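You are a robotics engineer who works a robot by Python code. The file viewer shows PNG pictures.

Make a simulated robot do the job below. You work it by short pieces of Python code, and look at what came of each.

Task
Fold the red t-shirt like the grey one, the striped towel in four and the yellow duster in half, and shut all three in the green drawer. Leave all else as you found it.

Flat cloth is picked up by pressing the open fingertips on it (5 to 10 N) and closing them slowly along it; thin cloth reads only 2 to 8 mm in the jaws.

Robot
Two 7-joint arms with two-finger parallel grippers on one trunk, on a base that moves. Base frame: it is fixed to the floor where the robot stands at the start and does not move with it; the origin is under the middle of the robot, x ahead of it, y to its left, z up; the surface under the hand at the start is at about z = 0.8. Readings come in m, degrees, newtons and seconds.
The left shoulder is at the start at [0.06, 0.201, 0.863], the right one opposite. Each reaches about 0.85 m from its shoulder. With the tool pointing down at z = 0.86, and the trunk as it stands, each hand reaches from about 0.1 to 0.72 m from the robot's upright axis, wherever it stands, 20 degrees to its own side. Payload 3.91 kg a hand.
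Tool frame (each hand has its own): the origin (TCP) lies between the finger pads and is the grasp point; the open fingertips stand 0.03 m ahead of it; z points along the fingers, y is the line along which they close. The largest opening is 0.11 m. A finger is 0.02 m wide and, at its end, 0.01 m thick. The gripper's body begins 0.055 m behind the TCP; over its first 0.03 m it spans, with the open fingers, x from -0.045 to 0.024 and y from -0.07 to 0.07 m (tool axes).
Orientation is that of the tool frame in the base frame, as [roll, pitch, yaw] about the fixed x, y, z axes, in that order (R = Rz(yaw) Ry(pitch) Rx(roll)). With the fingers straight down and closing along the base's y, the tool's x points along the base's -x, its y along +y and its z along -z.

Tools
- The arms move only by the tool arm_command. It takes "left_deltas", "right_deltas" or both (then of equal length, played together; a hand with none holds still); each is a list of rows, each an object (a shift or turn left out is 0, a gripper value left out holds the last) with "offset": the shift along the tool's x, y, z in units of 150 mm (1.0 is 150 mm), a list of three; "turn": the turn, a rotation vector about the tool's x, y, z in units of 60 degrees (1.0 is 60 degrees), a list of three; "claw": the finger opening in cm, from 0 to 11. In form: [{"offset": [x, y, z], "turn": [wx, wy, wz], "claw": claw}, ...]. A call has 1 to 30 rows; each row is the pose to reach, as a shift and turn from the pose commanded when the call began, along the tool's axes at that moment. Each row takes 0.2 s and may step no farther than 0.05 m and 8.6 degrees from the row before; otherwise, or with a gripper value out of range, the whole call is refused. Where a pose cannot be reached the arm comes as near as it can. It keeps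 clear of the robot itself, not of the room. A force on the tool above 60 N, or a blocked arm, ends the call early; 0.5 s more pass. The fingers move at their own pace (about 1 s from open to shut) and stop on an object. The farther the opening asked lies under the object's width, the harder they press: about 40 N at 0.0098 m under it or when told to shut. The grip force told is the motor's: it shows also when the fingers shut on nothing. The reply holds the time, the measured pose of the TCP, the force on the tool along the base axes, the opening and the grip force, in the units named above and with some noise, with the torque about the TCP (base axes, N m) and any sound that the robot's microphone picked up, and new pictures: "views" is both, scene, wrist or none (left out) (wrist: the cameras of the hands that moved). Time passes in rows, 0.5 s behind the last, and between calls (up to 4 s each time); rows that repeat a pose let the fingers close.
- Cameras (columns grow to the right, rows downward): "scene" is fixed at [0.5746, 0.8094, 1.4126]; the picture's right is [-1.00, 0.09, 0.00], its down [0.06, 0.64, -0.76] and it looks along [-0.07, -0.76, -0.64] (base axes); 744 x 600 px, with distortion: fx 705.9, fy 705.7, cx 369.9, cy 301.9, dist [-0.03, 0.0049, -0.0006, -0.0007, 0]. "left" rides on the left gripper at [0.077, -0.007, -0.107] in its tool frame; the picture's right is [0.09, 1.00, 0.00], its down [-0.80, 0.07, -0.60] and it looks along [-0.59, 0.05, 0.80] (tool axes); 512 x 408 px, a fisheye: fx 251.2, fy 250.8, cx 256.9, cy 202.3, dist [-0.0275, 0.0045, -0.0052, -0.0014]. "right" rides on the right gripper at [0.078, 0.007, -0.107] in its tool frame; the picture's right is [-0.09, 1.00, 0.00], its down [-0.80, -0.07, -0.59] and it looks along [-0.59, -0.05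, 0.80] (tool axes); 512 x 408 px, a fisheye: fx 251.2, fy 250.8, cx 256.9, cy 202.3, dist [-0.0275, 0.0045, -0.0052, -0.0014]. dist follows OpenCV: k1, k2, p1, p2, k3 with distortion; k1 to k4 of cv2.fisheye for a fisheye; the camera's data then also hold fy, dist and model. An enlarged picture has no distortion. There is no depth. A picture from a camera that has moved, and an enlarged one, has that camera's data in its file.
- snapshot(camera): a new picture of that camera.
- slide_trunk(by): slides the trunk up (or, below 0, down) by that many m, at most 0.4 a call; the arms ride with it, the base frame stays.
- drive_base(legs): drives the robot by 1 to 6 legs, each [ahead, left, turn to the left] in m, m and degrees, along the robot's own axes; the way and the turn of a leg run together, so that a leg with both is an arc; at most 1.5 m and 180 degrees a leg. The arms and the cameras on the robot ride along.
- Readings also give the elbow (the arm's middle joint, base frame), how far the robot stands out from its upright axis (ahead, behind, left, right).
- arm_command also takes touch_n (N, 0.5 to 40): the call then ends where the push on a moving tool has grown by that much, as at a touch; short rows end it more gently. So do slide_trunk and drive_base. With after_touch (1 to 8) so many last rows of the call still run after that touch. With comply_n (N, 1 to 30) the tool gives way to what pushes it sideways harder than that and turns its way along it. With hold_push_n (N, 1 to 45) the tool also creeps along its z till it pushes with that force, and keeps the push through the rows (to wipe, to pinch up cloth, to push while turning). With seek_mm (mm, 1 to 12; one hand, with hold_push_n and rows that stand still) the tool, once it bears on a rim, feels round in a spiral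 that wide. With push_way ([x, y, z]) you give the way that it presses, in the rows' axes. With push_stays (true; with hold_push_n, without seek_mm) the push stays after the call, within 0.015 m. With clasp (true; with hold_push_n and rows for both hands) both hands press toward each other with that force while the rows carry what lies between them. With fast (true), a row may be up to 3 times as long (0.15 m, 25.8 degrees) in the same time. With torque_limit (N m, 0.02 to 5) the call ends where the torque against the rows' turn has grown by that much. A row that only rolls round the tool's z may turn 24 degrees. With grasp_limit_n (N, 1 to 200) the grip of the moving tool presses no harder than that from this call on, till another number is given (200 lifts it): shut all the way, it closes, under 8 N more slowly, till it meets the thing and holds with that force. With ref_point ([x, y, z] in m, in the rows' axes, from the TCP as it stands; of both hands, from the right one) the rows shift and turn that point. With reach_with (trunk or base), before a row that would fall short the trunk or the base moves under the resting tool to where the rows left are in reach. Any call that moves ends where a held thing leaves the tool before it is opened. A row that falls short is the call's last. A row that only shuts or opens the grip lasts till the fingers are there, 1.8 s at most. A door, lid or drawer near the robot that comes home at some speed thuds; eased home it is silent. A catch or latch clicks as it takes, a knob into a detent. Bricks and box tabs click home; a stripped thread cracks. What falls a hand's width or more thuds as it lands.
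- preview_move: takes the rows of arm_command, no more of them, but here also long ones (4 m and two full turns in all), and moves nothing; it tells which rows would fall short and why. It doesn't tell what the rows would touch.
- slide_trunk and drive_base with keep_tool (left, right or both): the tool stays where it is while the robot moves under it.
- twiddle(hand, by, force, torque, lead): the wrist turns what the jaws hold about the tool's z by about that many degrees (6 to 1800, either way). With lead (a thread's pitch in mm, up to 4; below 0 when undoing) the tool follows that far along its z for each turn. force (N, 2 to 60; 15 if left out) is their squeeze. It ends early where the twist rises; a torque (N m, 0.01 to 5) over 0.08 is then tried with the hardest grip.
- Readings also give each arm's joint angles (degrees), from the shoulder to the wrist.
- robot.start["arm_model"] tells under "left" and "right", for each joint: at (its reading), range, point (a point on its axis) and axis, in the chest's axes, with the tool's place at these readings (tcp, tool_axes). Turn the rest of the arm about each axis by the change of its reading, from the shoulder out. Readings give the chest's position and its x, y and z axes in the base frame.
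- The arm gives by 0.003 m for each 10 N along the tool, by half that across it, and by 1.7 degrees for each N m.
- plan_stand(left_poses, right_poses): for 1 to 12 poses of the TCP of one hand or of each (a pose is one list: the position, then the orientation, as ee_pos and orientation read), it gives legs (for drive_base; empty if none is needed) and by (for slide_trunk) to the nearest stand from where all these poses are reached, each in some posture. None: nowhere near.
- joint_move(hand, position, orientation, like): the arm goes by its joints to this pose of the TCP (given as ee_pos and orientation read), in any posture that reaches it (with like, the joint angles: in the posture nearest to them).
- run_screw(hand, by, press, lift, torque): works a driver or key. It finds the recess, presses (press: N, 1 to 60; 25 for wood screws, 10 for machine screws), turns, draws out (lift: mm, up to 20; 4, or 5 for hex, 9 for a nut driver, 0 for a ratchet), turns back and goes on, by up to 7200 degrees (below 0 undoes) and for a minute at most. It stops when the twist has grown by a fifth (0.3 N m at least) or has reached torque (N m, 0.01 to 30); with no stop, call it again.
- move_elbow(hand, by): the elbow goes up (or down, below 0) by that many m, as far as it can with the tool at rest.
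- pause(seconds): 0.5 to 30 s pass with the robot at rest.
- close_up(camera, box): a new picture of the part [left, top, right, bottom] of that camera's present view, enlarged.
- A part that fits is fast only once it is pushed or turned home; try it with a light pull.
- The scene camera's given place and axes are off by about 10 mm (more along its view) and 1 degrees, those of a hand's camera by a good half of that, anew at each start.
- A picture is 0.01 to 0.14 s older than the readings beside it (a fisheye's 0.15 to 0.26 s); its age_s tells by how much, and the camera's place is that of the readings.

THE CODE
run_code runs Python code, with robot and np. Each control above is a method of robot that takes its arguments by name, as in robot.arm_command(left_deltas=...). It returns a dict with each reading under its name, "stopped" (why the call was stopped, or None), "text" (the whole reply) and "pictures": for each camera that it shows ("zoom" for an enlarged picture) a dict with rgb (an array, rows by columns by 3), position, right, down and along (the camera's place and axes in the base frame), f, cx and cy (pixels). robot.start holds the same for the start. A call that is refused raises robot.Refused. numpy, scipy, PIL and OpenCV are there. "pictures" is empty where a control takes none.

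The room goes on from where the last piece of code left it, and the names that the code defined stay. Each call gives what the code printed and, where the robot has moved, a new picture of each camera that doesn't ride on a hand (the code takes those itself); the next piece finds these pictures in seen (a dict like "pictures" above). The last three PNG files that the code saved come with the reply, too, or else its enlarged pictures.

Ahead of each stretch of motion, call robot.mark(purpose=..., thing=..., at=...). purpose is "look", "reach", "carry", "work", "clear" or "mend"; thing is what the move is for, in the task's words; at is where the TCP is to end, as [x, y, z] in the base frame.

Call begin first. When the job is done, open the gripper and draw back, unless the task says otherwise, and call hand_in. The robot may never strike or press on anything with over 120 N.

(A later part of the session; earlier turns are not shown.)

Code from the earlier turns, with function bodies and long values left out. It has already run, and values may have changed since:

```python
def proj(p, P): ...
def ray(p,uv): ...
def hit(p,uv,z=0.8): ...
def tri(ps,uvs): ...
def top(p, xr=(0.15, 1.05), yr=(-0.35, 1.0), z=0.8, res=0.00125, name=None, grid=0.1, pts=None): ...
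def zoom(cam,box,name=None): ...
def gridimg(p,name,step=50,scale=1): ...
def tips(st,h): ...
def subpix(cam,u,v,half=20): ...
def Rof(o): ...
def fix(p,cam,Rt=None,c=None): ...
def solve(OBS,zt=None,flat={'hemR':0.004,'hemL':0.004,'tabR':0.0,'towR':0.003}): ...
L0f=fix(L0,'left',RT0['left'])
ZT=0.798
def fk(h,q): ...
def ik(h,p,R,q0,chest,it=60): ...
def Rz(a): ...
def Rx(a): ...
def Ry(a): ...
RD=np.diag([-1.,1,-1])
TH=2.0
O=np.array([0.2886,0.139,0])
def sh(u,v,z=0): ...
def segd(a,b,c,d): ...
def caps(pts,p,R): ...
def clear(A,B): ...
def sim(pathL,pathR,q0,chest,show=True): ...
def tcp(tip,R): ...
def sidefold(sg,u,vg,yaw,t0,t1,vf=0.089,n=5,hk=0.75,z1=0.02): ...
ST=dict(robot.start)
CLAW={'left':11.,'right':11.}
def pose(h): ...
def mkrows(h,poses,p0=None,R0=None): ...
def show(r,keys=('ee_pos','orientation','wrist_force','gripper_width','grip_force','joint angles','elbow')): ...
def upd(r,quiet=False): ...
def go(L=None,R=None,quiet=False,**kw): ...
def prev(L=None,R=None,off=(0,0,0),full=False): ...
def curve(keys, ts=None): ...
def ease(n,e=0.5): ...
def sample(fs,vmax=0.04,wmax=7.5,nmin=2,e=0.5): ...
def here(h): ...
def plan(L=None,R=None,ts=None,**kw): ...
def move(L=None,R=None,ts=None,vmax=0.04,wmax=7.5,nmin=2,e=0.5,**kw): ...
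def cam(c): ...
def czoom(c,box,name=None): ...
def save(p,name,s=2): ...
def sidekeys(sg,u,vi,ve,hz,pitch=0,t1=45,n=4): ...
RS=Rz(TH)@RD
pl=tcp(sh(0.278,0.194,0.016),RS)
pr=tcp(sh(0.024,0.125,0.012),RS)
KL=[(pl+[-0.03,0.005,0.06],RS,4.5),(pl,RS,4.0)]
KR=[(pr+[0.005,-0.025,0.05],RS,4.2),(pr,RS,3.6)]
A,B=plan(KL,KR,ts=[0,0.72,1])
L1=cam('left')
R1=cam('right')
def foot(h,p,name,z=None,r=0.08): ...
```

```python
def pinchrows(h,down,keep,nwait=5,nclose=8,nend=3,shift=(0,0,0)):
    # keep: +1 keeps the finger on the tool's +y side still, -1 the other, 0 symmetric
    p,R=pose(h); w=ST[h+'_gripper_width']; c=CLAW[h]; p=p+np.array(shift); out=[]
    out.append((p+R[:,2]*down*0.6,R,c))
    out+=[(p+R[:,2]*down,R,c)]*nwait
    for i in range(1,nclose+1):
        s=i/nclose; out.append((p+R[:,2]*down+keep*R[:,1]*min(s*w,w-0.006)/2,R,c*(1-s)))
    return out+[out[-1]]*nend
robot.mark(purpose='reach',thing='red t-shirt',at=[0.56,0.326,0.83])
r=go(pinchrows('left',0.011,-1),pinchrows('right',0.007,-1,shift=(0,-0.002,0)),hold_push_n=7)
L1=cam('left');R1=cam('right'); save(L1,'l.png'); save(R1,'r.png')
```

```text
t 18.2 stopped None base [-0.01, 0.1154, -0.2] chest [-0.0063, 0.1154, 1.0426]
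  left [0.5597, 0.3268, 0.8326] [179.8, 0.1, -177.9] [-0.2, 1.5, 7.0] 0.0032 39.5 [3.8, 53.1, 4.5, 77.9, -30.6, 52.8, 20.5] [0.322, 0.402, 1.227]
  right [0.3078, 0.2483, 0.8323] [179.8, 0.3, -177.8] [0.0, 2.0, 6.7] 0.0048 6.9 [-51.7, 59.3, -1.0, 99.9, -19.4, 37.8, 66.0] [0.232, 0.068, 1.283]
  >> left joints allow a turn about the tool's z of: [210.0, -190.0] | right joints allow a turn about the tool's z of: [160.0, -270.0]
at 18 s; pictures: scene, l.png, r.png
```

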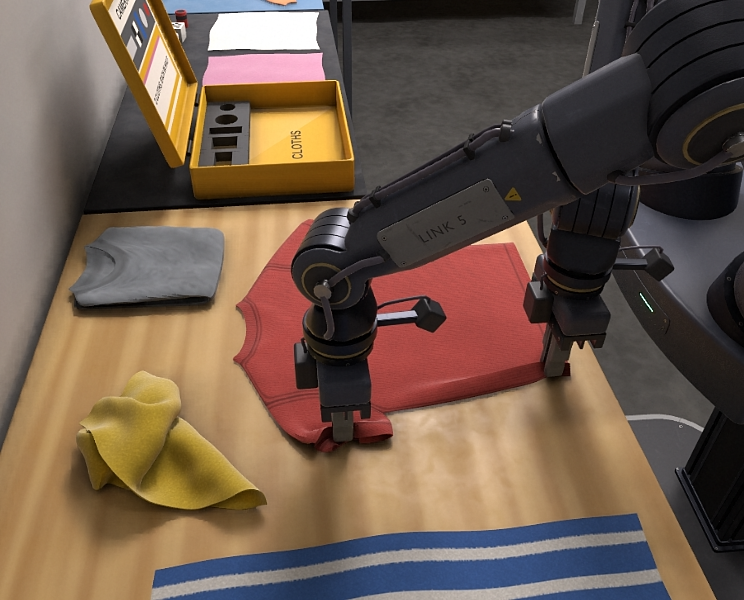

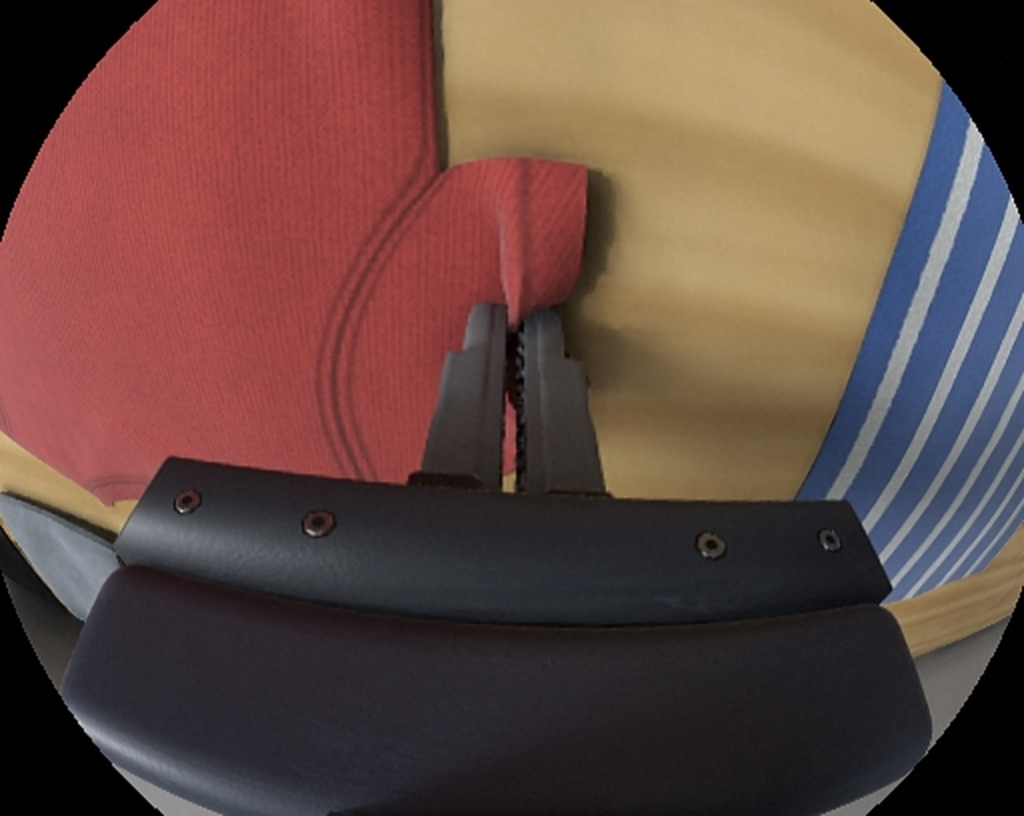

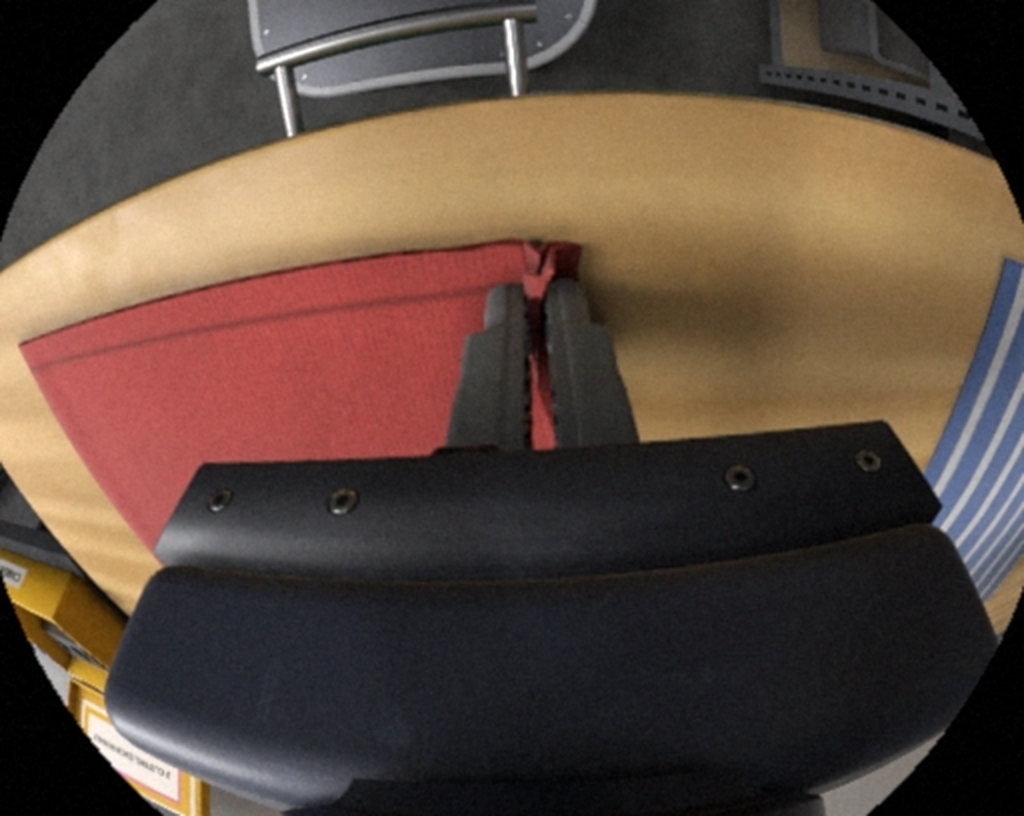

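```python
r=robot.snapshot(camera='scene'); print(r['text'])
zoom('scene',[260,370,420,490],'a.png'); zoom('scene',[480,320,604,420],'b.png'); zoom('right',[220,100,320,180],'c.png');
```

```text
taken
at 18 s; pictures: a.png, b.png, c.png
```

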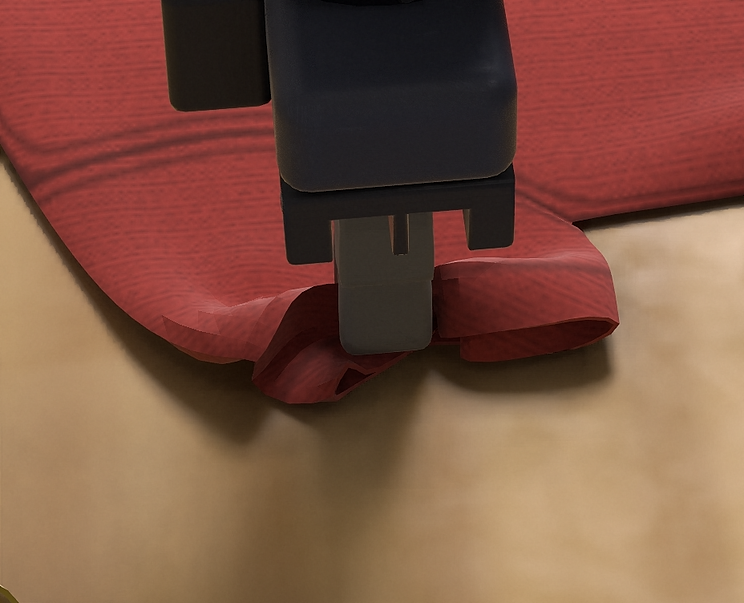

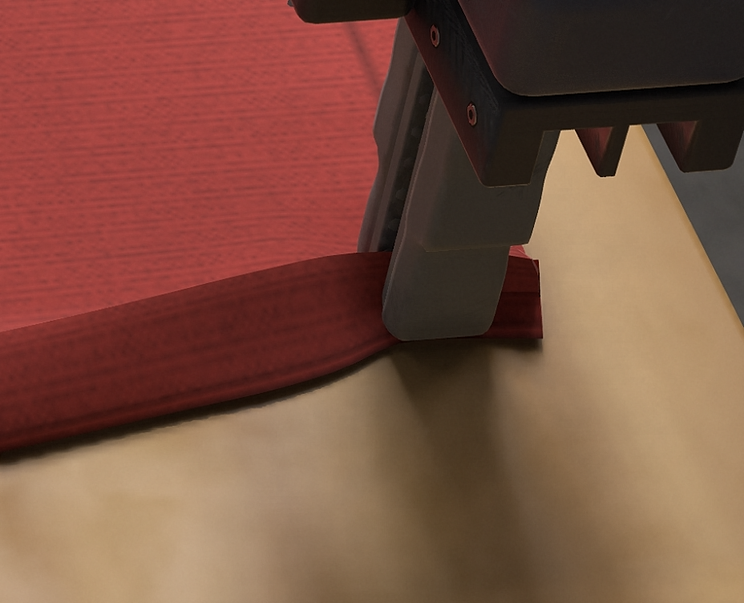

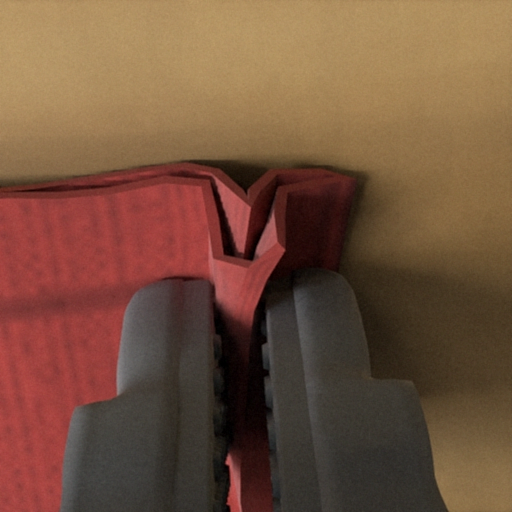

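```python
def tip(h): p,R=pose(h); return p+0.03*R[:,2]
def uvz(P): d=Rz(-TH)@(np.array(P)-O); return np.array([d[0],d[1],P[2]-ZT])
print(uvz(tip('left')),uvz(tip('right')))
def foldkeys(sg,u,vz,tilts,pitch=0):
    out=[]
    for i,((v,z),t) in enumerate(zip(vz,tilts)):
        R=Rz(TH)@Rx(sg*t)@Ry(-pitch*(i+1)/len(vz))@RD
        out.append((tcp(sh(u,sg*v,z),R),R,0))
    return out
uL=uvz(tip('left'))[0]; uR=uvz(tip('right'))[0]
KL=foldkeys(1,uL,[(0.155,0.045),(0.09,0.075),(0.03,0.06),(-0.006,0.03)],[8,22,36,45],pitch=5)
KR=foldkeys(1,uR,[(0.103,0.020),(0.088,0.030),(0.072,0.031),(0.062,0.027)],[8,22,36,45])
A,B=plan(KL,KR,vmax=0.022,wmax=5); print(len(A),prev(A,B))
robot.mark(purpose='work',thing='red t-shirt',at=KL[-1][0].tolist())
move(KL,KR,vmax=0.022,wmax=5)
L1=cam('left');R1=cam('right'); save(L1,'l.png'); save(R1,'r.png')
```

```text
[0.27754116 0.17832915 0.00460023] [0.02315953 0.10866861 0.00430059]
20 every row is in reach
t 23.4 stopped None base [-0.01, 0.1154, -0.2] chest [-0.0053, 0.1136, 1.0426]
  left [0.5641, 0.12, 0.8465] [134.9, 3.3, 178.3] [-0.2, -0.6, 0.4] 0.0029 39.8 [-35.1, 85.3, -10.3, 43.4, -44.1, 90.7, 45.9] [0.328, 0.143, 1.135]
  right [0.3105, 0.1791, 0.8424] [135.2, -0.3, -178.2] [0.3, -0.1, -0.4] 0.0044 4.6 [5.9, 55.2, 29.4, 126.5, -26.1, -1.6, 35.8] [0.328, -0.18, 1.214]
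  >> left joints allow a turn about the tool's z of: [220.0, -140.0] | right joints allow a turn about the tool's z of: [250.0, -270.0]
at 24 s; pictures: scene, l.png, r.png
```

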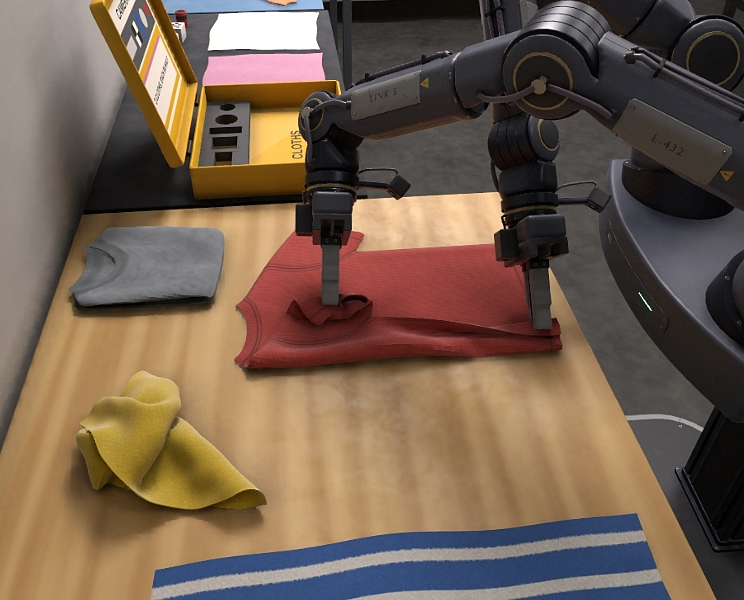

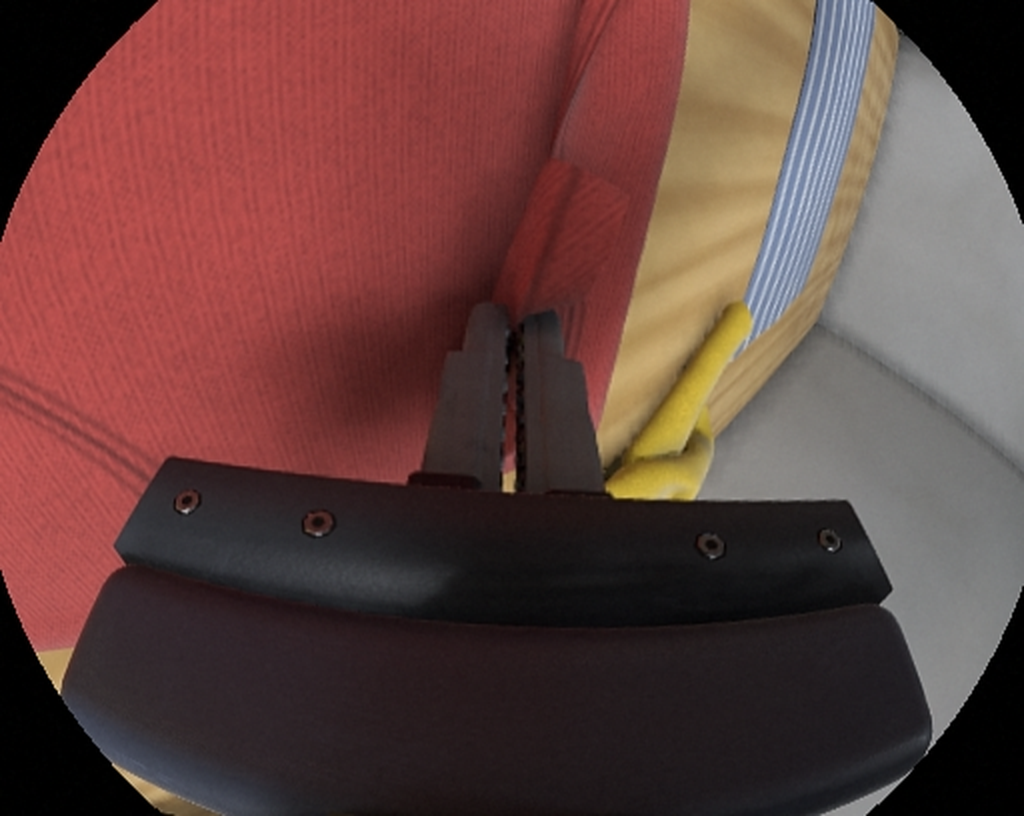

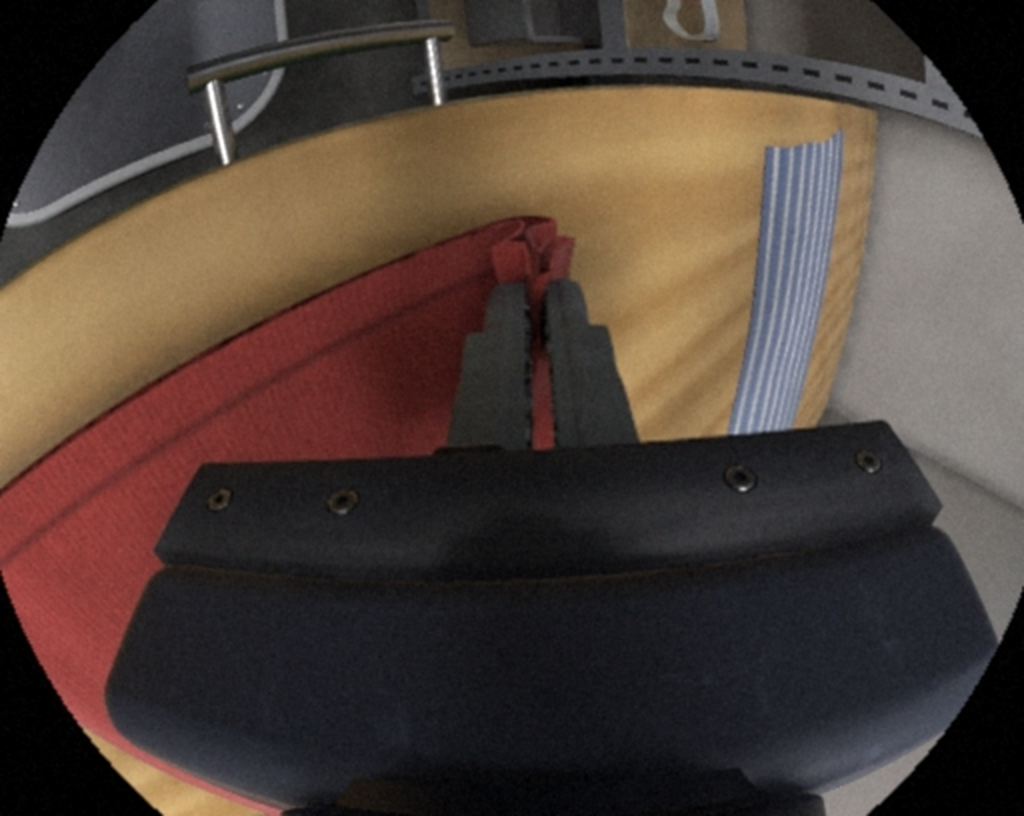

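```python
def shirtmap(name='ts.png',z=0.006,xr=(0.25,0.73),yr=(-0.13,0.42)):
    Z=czoom('scene',[200,170,620,500]); top(Z,xr=xr,yr=yr,z=ZT+z,res=0.0006,grid=0.05,name=name); return Z
Z=shirtmap()
a=czoom('scene',[260,270,420,390],'a.png'); b=czoom('right',[220,80,320,160],'c.png');
S=cam('scene'); print([np.round(uvz(P),3) for P in hit(S,[(247,369),(400,359),(563,351)],ZT+0.004)])
```

```text
[array([0.381, 0.071, 0.004]), array([0.199, 0.074, 0.004]), array([-0.001,  0.082,  0.004])]
at 31 s; pictures: ts.png, a.png, c.png
```

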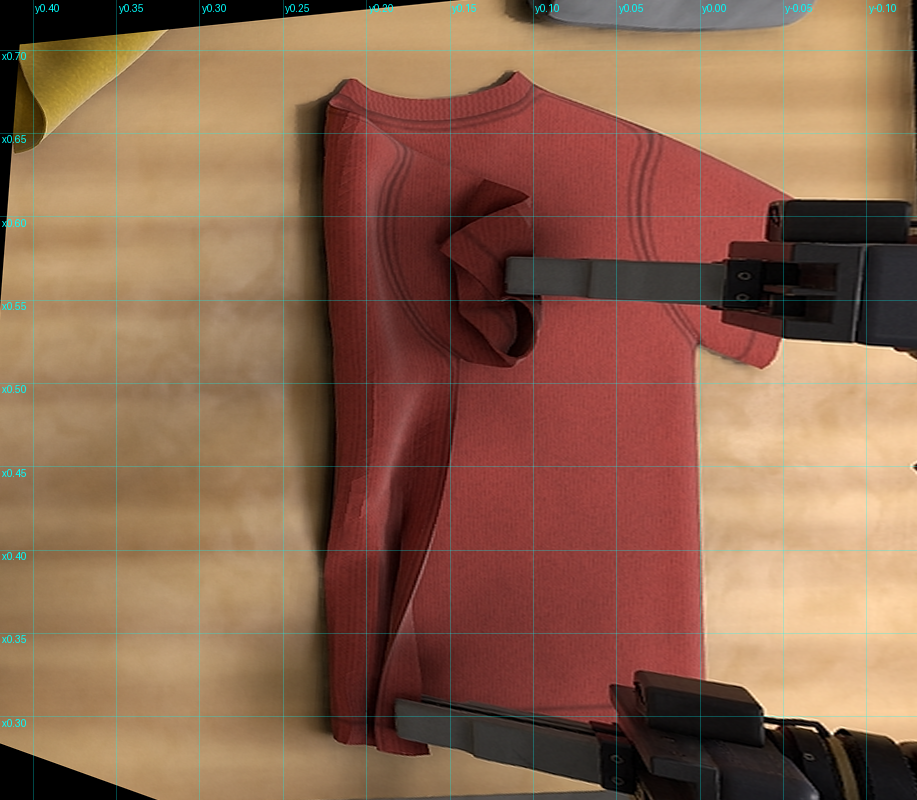

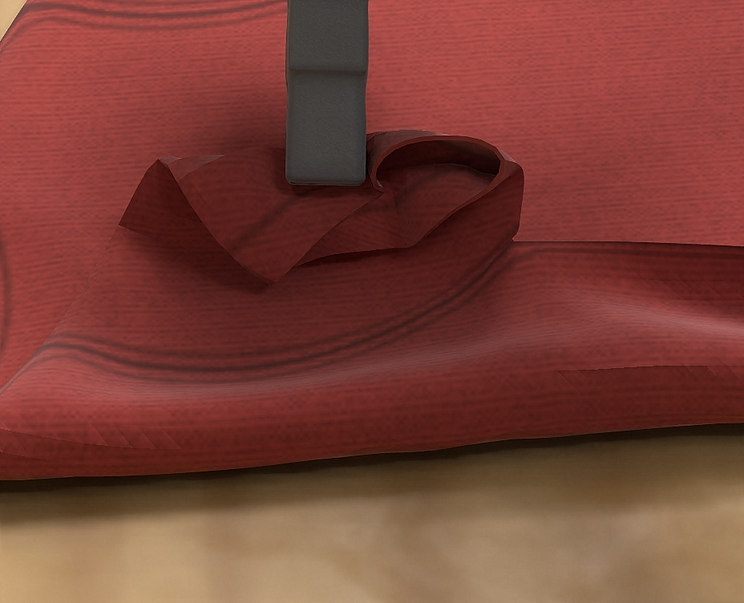

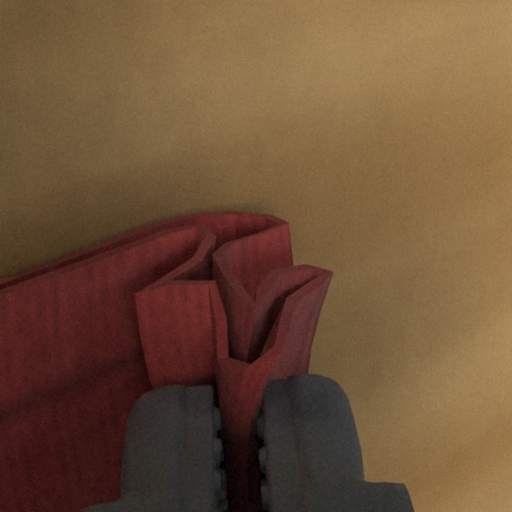

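```python
pL,RL=pose('left'); pR,RR=pose('right')
robot.mark(purpose='work',thing='red t-shirt',at=(pL+[0,0.02,-0.005]).tolist())
A=[(pL+np.array(d),RL,0) for d in([0,0.005,0.004],[0,0.012,0.005],[0,0.018,0.001],[0,0.02,-0.005],[0,0.02,-0.005])]
B=[(pR+np.array([0,-0.0005*i,-0.0006*i]),RR,0) for i in range(1,6)]
for i in range(1,5):
    w=0.035*i/4
    A.append((A[4][0]+RL[:,1]*w/2,RL,w*100+0.3)); B.append((B[4][0]+RR[:,1]*w/2,RR,w*100+0.3))
go(A,B)
a=czoom('scene',[230,230,600,400],'a.png'); b=czoom('right',[200,80,340,190],'c.png'); czoom('left',[190,60,350,190],'b.png');
```

```text
t 33.5 stopped None base [-0.01, 0.1154, -0.2] chest [-0.0055, 0.1138, 1.0426]
  left [0.5638, 0.1532, 0.8541] [134.9, 3.5, 178.4] [0.2, -0.4, 0.7] 0.0382 0.1 [-33.8, 80.2, -11.5, 51.6, -44.9, 86.5, 46.7] [0.329, 0.161, 1.16]
  right [0.3094, 0.1893, 0.852] [135.1, -0.5, -178.2] [-0.1, 0.0, -0.7] 0.0384 0.1 [3.8, 54.3, 30.0, 126.0, -24.6, -1.0, 37.1] [0.3261, -0.172, 1.222]
  >> left joints allow a turn about the tool's z of: [220.0, -140.0] | right joints allow a turn about the tool's z of: [250.0, -280.0]
at 34 s; pictures: scene, a.png, c.png, b.png
```

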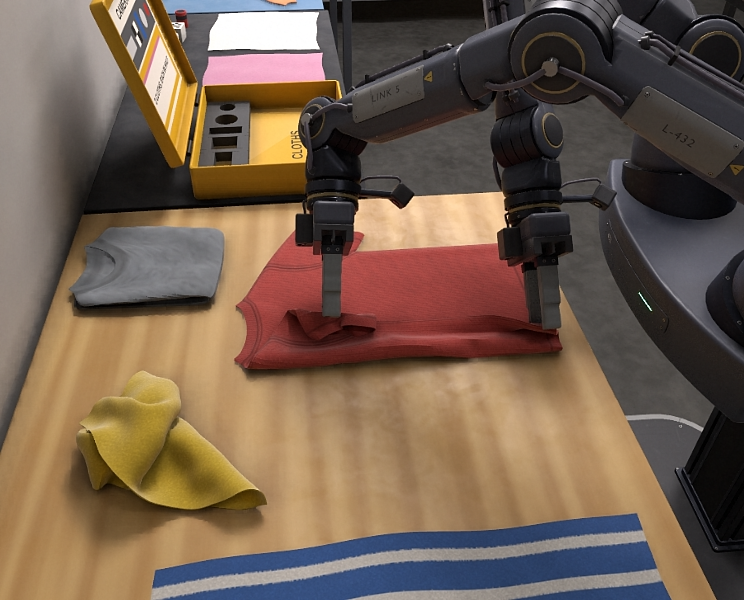

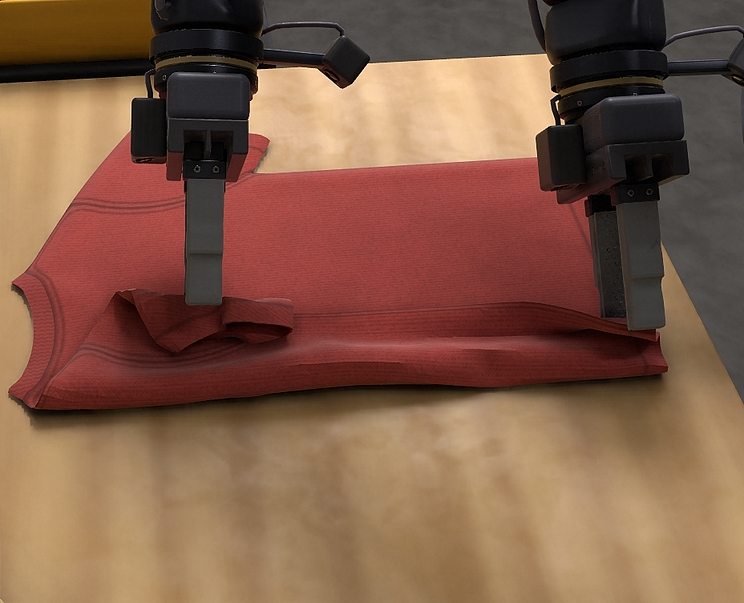

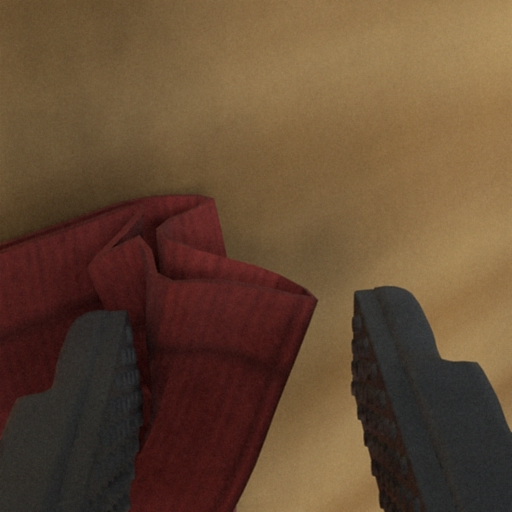

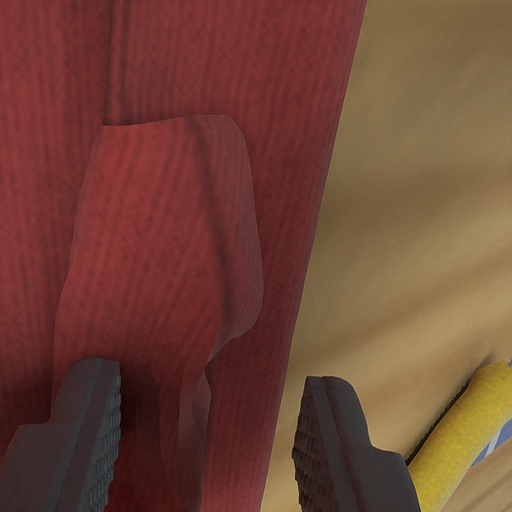

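```python
X,e=tri([a,b],[(659,339),(318,298)]); print(np.round(uvz(X),4),e)
X,e=tri([a,b],[(668,371),(214,198)]); print(np.round(uvz(X),4),e)
a2=czoom('scene',[270,280,394,380],'a.png'); l2=czoom('left',[170,60,370,260],'b.png'); a3=czoom('scene',[470,280,594,380],'c.png')
for h in('left','right'): print(h,np.round([uvz(t) for t in tips(ST,h)],3).tolist())
```

```text
[0.0147 0.0852 0.0381] [0.002, 0.002]
[0.0028 0.0866 0.0112] [0.0004, 0.0004]
left [[0.288, 0.012, 0.022], [0.268, 0.013, 0.021], [0.288, 0.005, 0.015], [0.268, 0.006, 0.014], [0.288, 0.039, 0.049], [0.268, 0.04, 0.048], [0.288, 0.046, 0.056], [0.268, 0.047, 0.055]]
right [[0.032, 0.057, 0.019], [0.012, 0.057, 0.019], [0.032, 0.05, 0.012], [0.012, 0.05, 0.012], [0.033, 0.084, 0.046], [0.013, 0.084, 0.046], [0.033, 0.091, 0.053], [0.013, 0.091, 0.053]]
at 34 s; pictures: a.png, b.png, c.png
```

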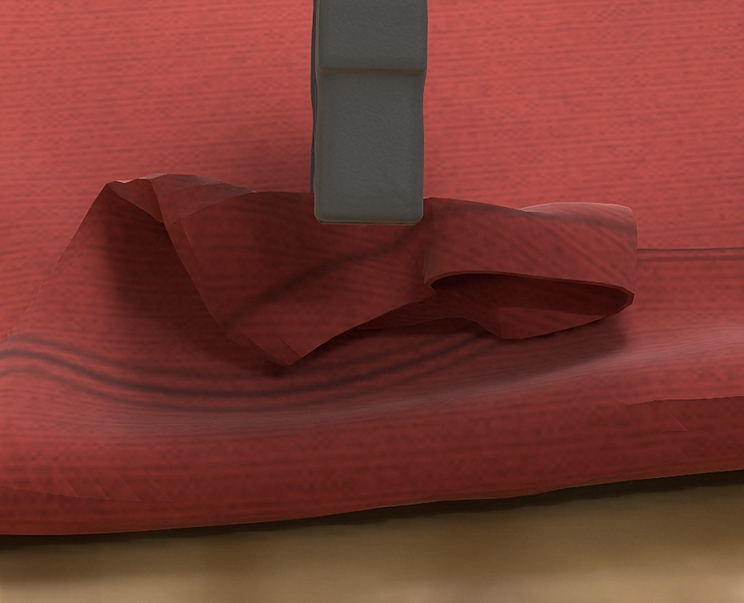

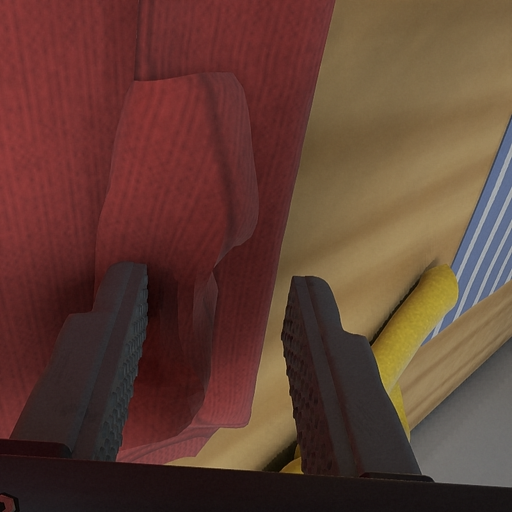

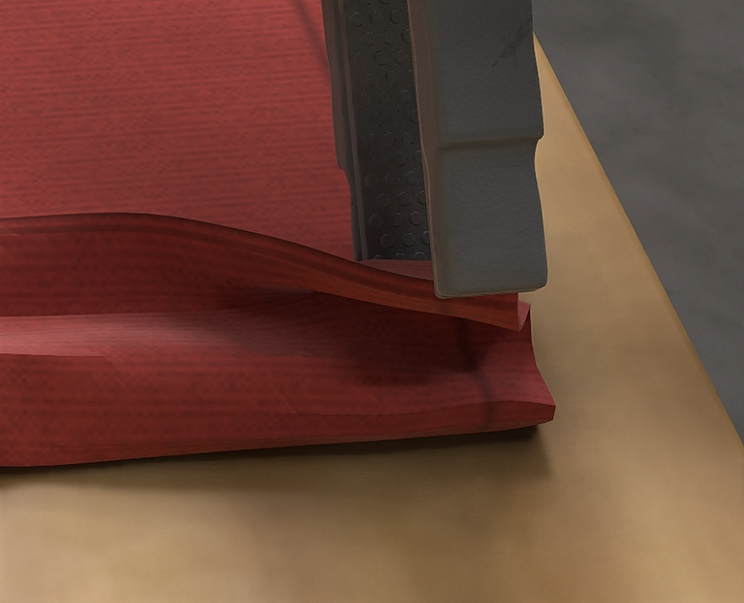

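```python
def fkey(sg,u,v,z,t,w,pitch=0):
    R=Rz(TH)@Rx(sg*t)@Ry(-pitch)@RD
    F=sh(u,sg*v,z); return (F-sg*R[:,1]*w/2-0.03*R[:,2],R,w*100)
KL=[fkey(1,0.280,0.056,0.040,16,0.048),fkey(1,0.281,0.054,0.016,-10,0.055),fkey(1,0.281,0.0,0.0135,-12,0.055),fkey(1,0.281,-0.055,0.0125,-10,0.055),fkey(1,0.281,-0.085,0.04,-4,0.05)]
KR=[fkey(1,0.026,0.100,0.038,20,0.052),fkey(1,0.028,0.096,0.024,-2,0.058),fkey(1,0.028,0.05,0.019,-8,0.058),fkey(1,0.028,0.005,0.015,-8,0.058),fkey(1,0.028,-0.035,0.04,-4,0.05)]
ts=[0,0.26,0.5,0.68,0.86,1]
A,B=plan(KL,KR,ts,vmax=0.02,wmax=7,e=0.1); print(len(A),prev(A[:30],B[:30]))
robot.mark(purpose='work',thing='red t-shirt',at=KL[-1][0].tolist())
move(KL,KR,ts,vmax=0.02,wmax=7,e=0.1)
Z=shirtmap(); a=czoom('scene',[220,230,600,400],'a.png')
```

```text
20 every row is in reach
t 38.5 stopped None base [-0.01, 0.1154, -0.2] chest [-0.0056, 0.1141, 1.0424]
  left [0.5725, 0.0409, 0.8697] [-175.7, -0.1, -177.9] [0.0, -0.6, 0.4] 0.0502 0.1 [-22.4, 70.3, 8.7, 53.7, -24.8, 65.4, 40.2] [0.346, 0.241, 1.191]
  right [0.319, 0.0824, 0.8698] [-175.8, 0.4, -178.0] [0.0, 0.2, -0.2] 0.0504 0.0 [-42.3, 39.8, -8.6, 120.7, -25.2, 36.2, 55.5] [0.212, -0.039, 1.336]
  >> left joints allow a turn about the tool's z of: [220.0, -150.0] | right joints allow a turn about the tool's z of: [200.0, -260.0]
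at 38 s; pictures: scene, ts.png, a.png
```

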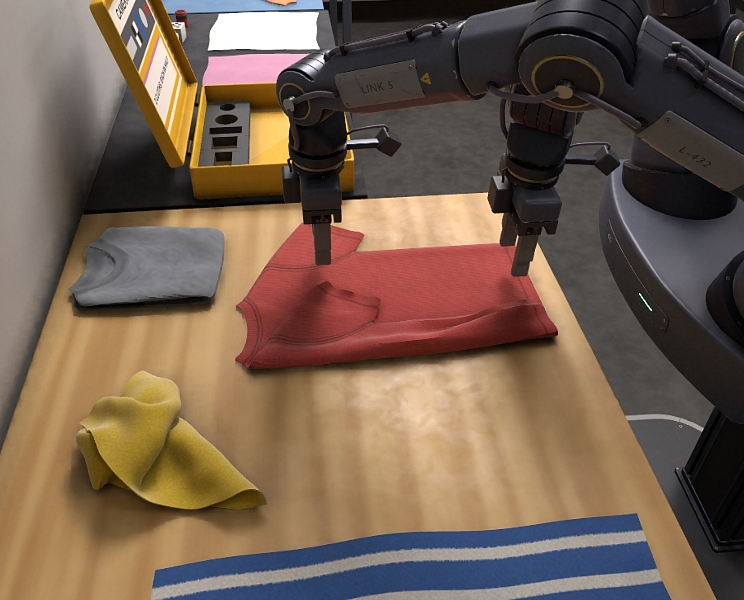

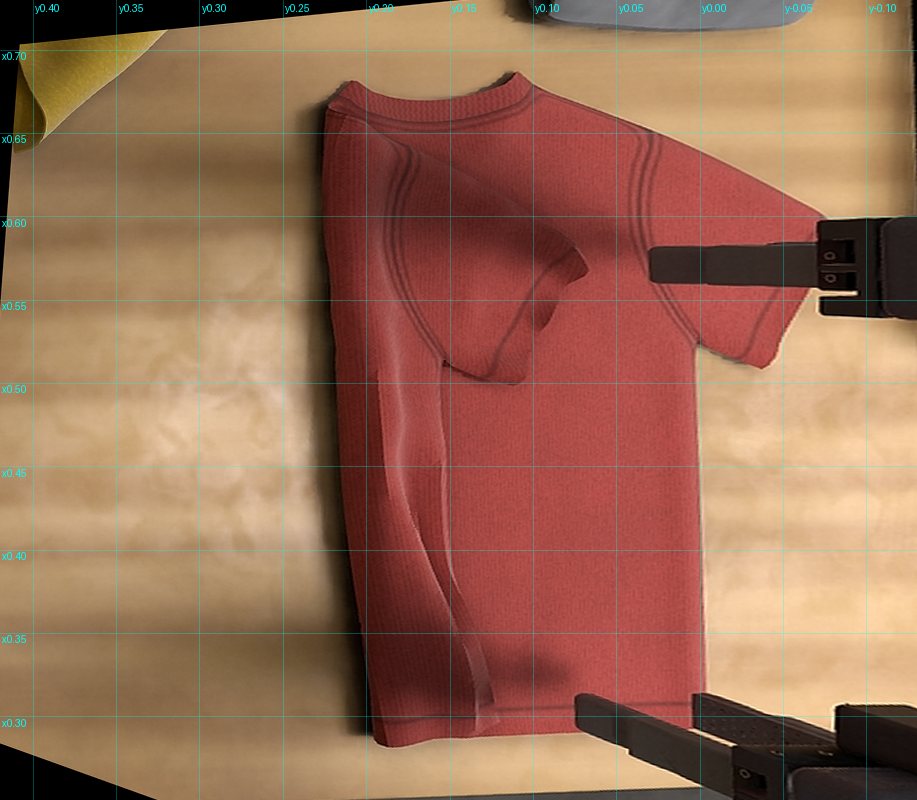

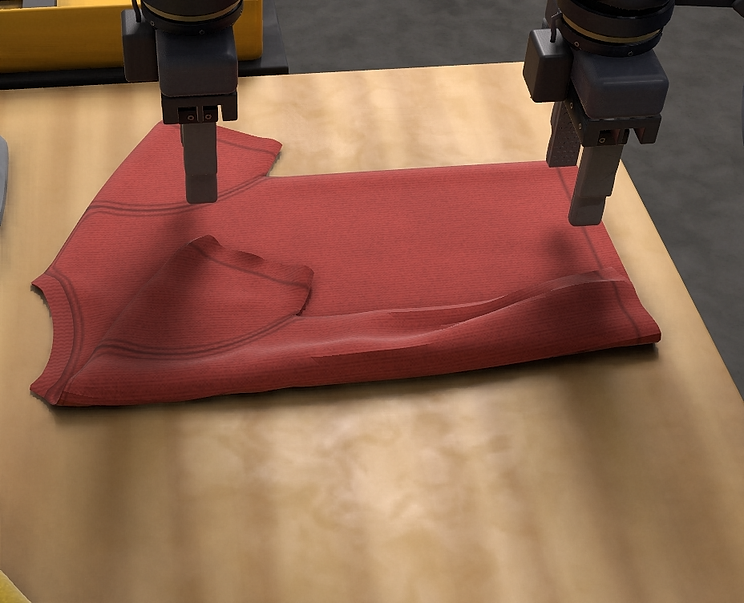

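```python
R1=cam('right'); L1=cam('left'); save(R1,'r.png')
b=czoom('right',[290,60,480,220],'b.png'); a=czoom('scene',[420,270,570,390],'a.png')
```

```text
at 38 s; pictures: r.png, b.png, a.png
```

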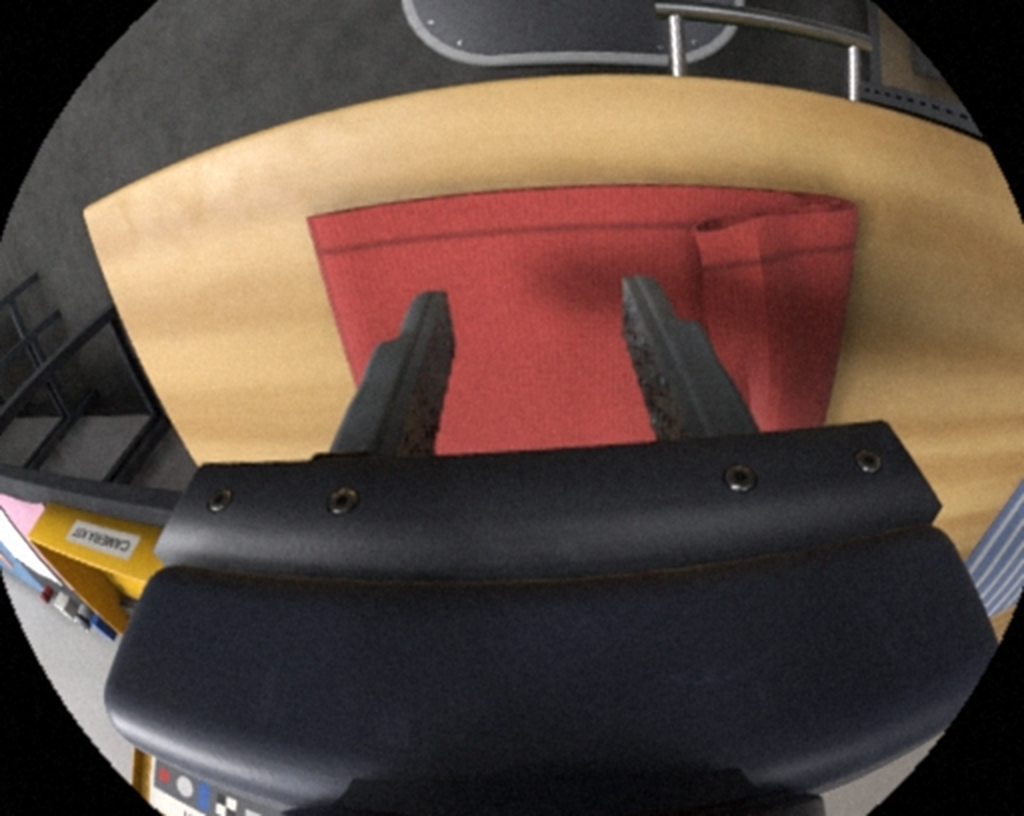

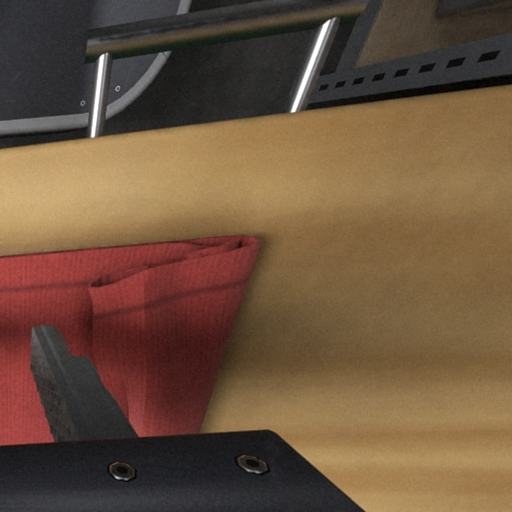

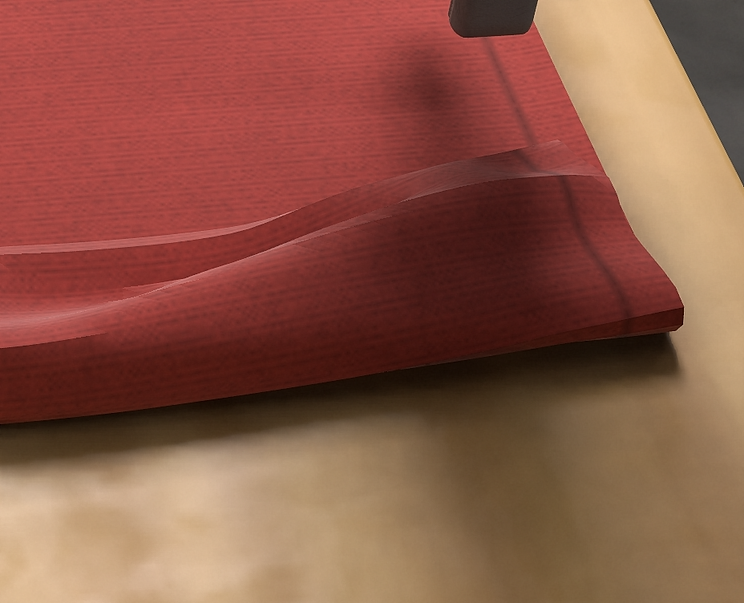

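```python
top(L1,xr=(0.48,0.66),yr=(-0.12,0.1),z=ZT+0.005,res=0.0003,grid=0.02,name='a.png')
top(R1,xr=(0.25,0.40),yr=(-0.05,0.24),z=ZT+0.004,res=0.0003,grid=0.02,name='b.png')
print(hit(R1,[(154,108.5),(429,103)],ZT+0.004))
```

```text
[[ 0.2932 -0.0071  0.802 ]
 [ 0.288   0.2024  0.802 ]]
at 38 s; pictures: a.png, b.png
```

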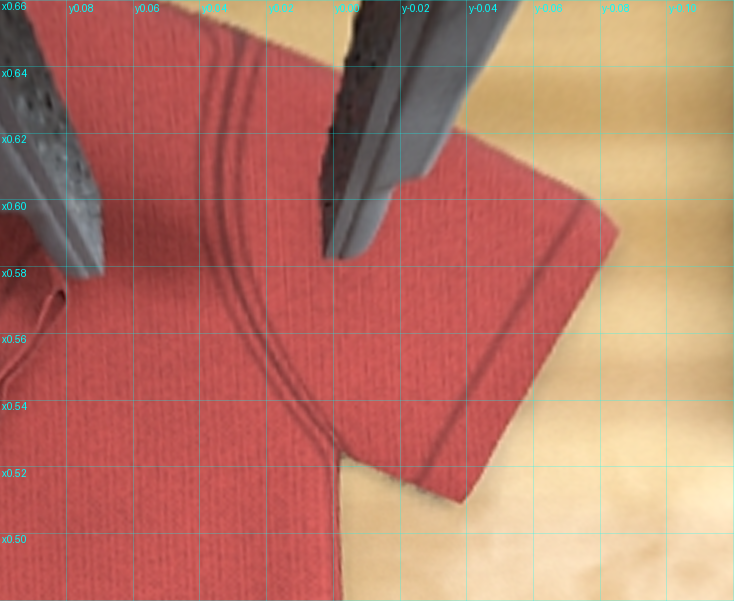

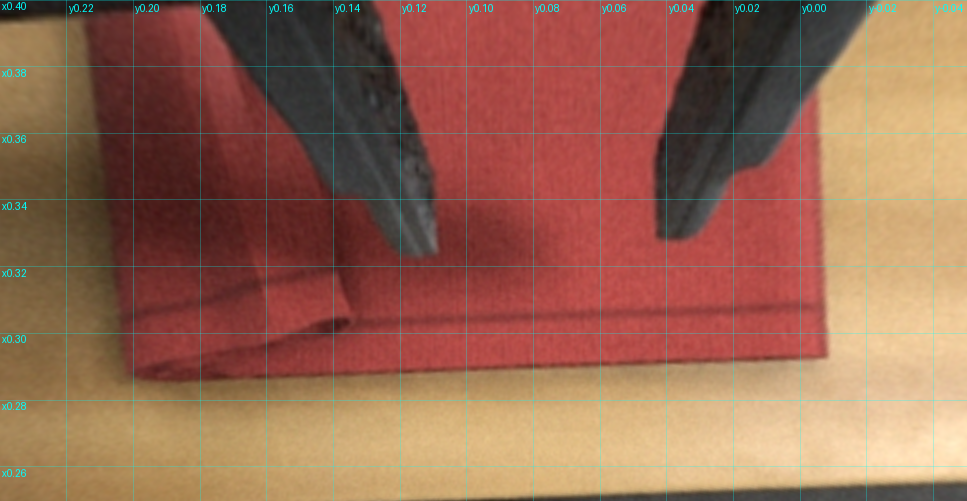

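```python
def pinchrows(h,down,keep,nwait=4,nclose=6,nend=2,shift=(0,0,0),p=None,R=None,c=None,lead=1):
    if p is None: p,R=pose(h)
    c=CLAW[h] if c is None else c; w=c/100; p=p+np.array(shift); out=[(p+R[:,2]*down*0.6,R,c)]
    out+=[(p+R[:,2]*down,R,c)]*nwait
    for i in range(1,nclose+1+lead):
        s=min(i/nclose,1); sc=np.clip((i-lead)/nclose,0,1)
        out.append((p+R[:,2]*down+keep*R[:,1]*min(s*w,w-0.004)/2,R,c*(1-sc)))
    return out+[out[-1]]*nend
pl=np.array([0.578,-0.052,ZT+0.03+0.014]); pr=np.array([0.317,0.0105,ZT+0.03+0.012])
robot.mark(purpose='reach',thing='red t-shirt',at=[0.578,-0.04,0.832])
KL=[(pl+[0,0.02,0.018],RS,3.6),(pl,RS,3.2)]; KR=[(pr+[0,0.016,0.018],RS,3.2),(pr,RS,2.7)]
move(KL,KR,ts=[0,0.65,1],vmax=0.03)
L1=cam('left');R1=cam('right'); foot('left',L1,'a.png');foot('right',R1,'b.png')
```

```text
t 40.1 stopped None base [-0.01, 0.1154, -0.2] chest [-0.0055, 0.1135, 1.0424]
  left [0.5777, -0.052, 0.8419] [-179.9, 0.1, -177.9] [0.1, -0.4, 0.4] 0.0336 0.0 [-32.2, 90.6, 7.3, 21.5, -24.5, 80.0, 41.7] [0.338, 0.145, 1.101]
  right [0.3166, 0.0101, 0.8402] [179.8, -0.5, -178.0] [0.1, 0.1, -0.2] 0.0265 0.1 [-29.5, 37.0, -11.7, 128.9, -28.8, 24.5, 45.1] [0.229, -0.085, 1.33]
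  >> left joints allow a turn about the tool's z of: [210.0, -130.0] | right joints allow a turn about the tool's z of: [220.0, -250.0]
at 40 s; pictures: scene, a.png, b.png
```

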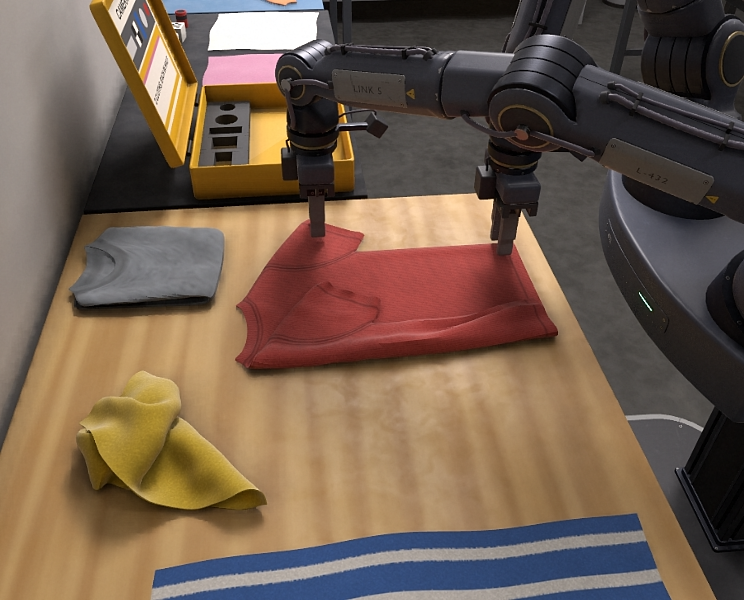

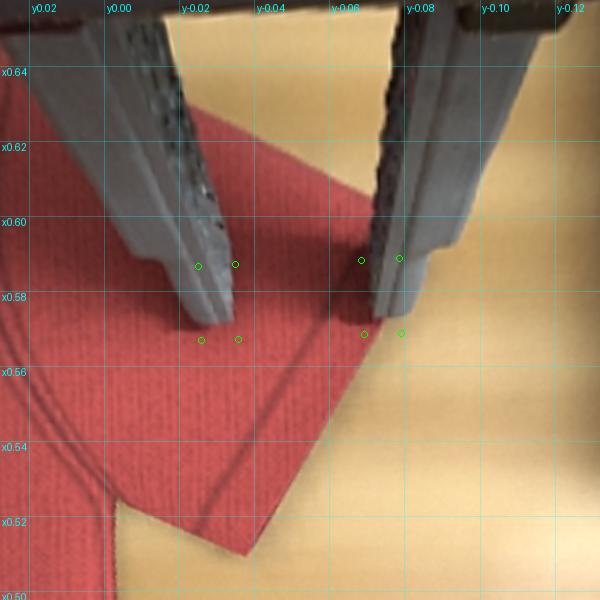

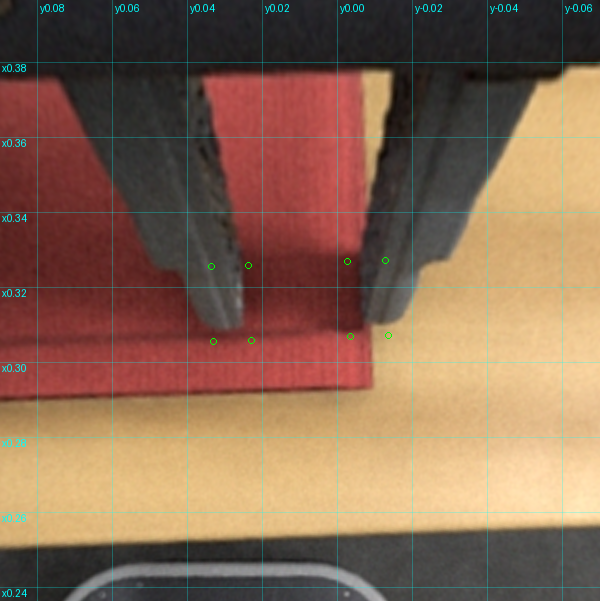

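```python
r=go(pinchrows('left',0.009,1,nclose=6),pinchrows('right',0.0075,1,nclose=6),hold_push_n=7)
czoom('left',[190,80,330,190],'a.png'); czoom('right',[200,90,330,190],'b.png'); Z=shirtmap()
print(tip('left'),tip('right'))
```

```text
t 43.7 stopped None base [-0.01, 0.1154, -0.2] chest [-0.0061, 0.1137, 1.0424]
  left [0.5777, -0.0385, 0.8327] [-179.6, 0.3, -178.3] [0.2, -1.6, 5.5] 0.004 27.6 [-30.6, 87.9, 6.9, 28.2, -24.6, 75.7, 41.8] [0.343, 0.158, 1.113]
  right [0.3162, 0.0219, 0.8322] [179.7, -0.1, -178.1] [-0.7, -0.2, 9.0] 0.0 30.9 [-31.5, 39.7, -12.2, 128.3, -28.6, 22.6, 47.1] [0.236, -0.07, 1.326]
  >> left joints allow a turn about the tool's z of: [220.0, -130.0] | right joints allow a turn about the tool's z of: [210.0, -260.0]
[ 0.57786322 -0.03870469  0.80270114] [0.31614246 0.02205526 0.80220046]
at 44 s; pictures: scene, a.png, b.png, ts.png
```

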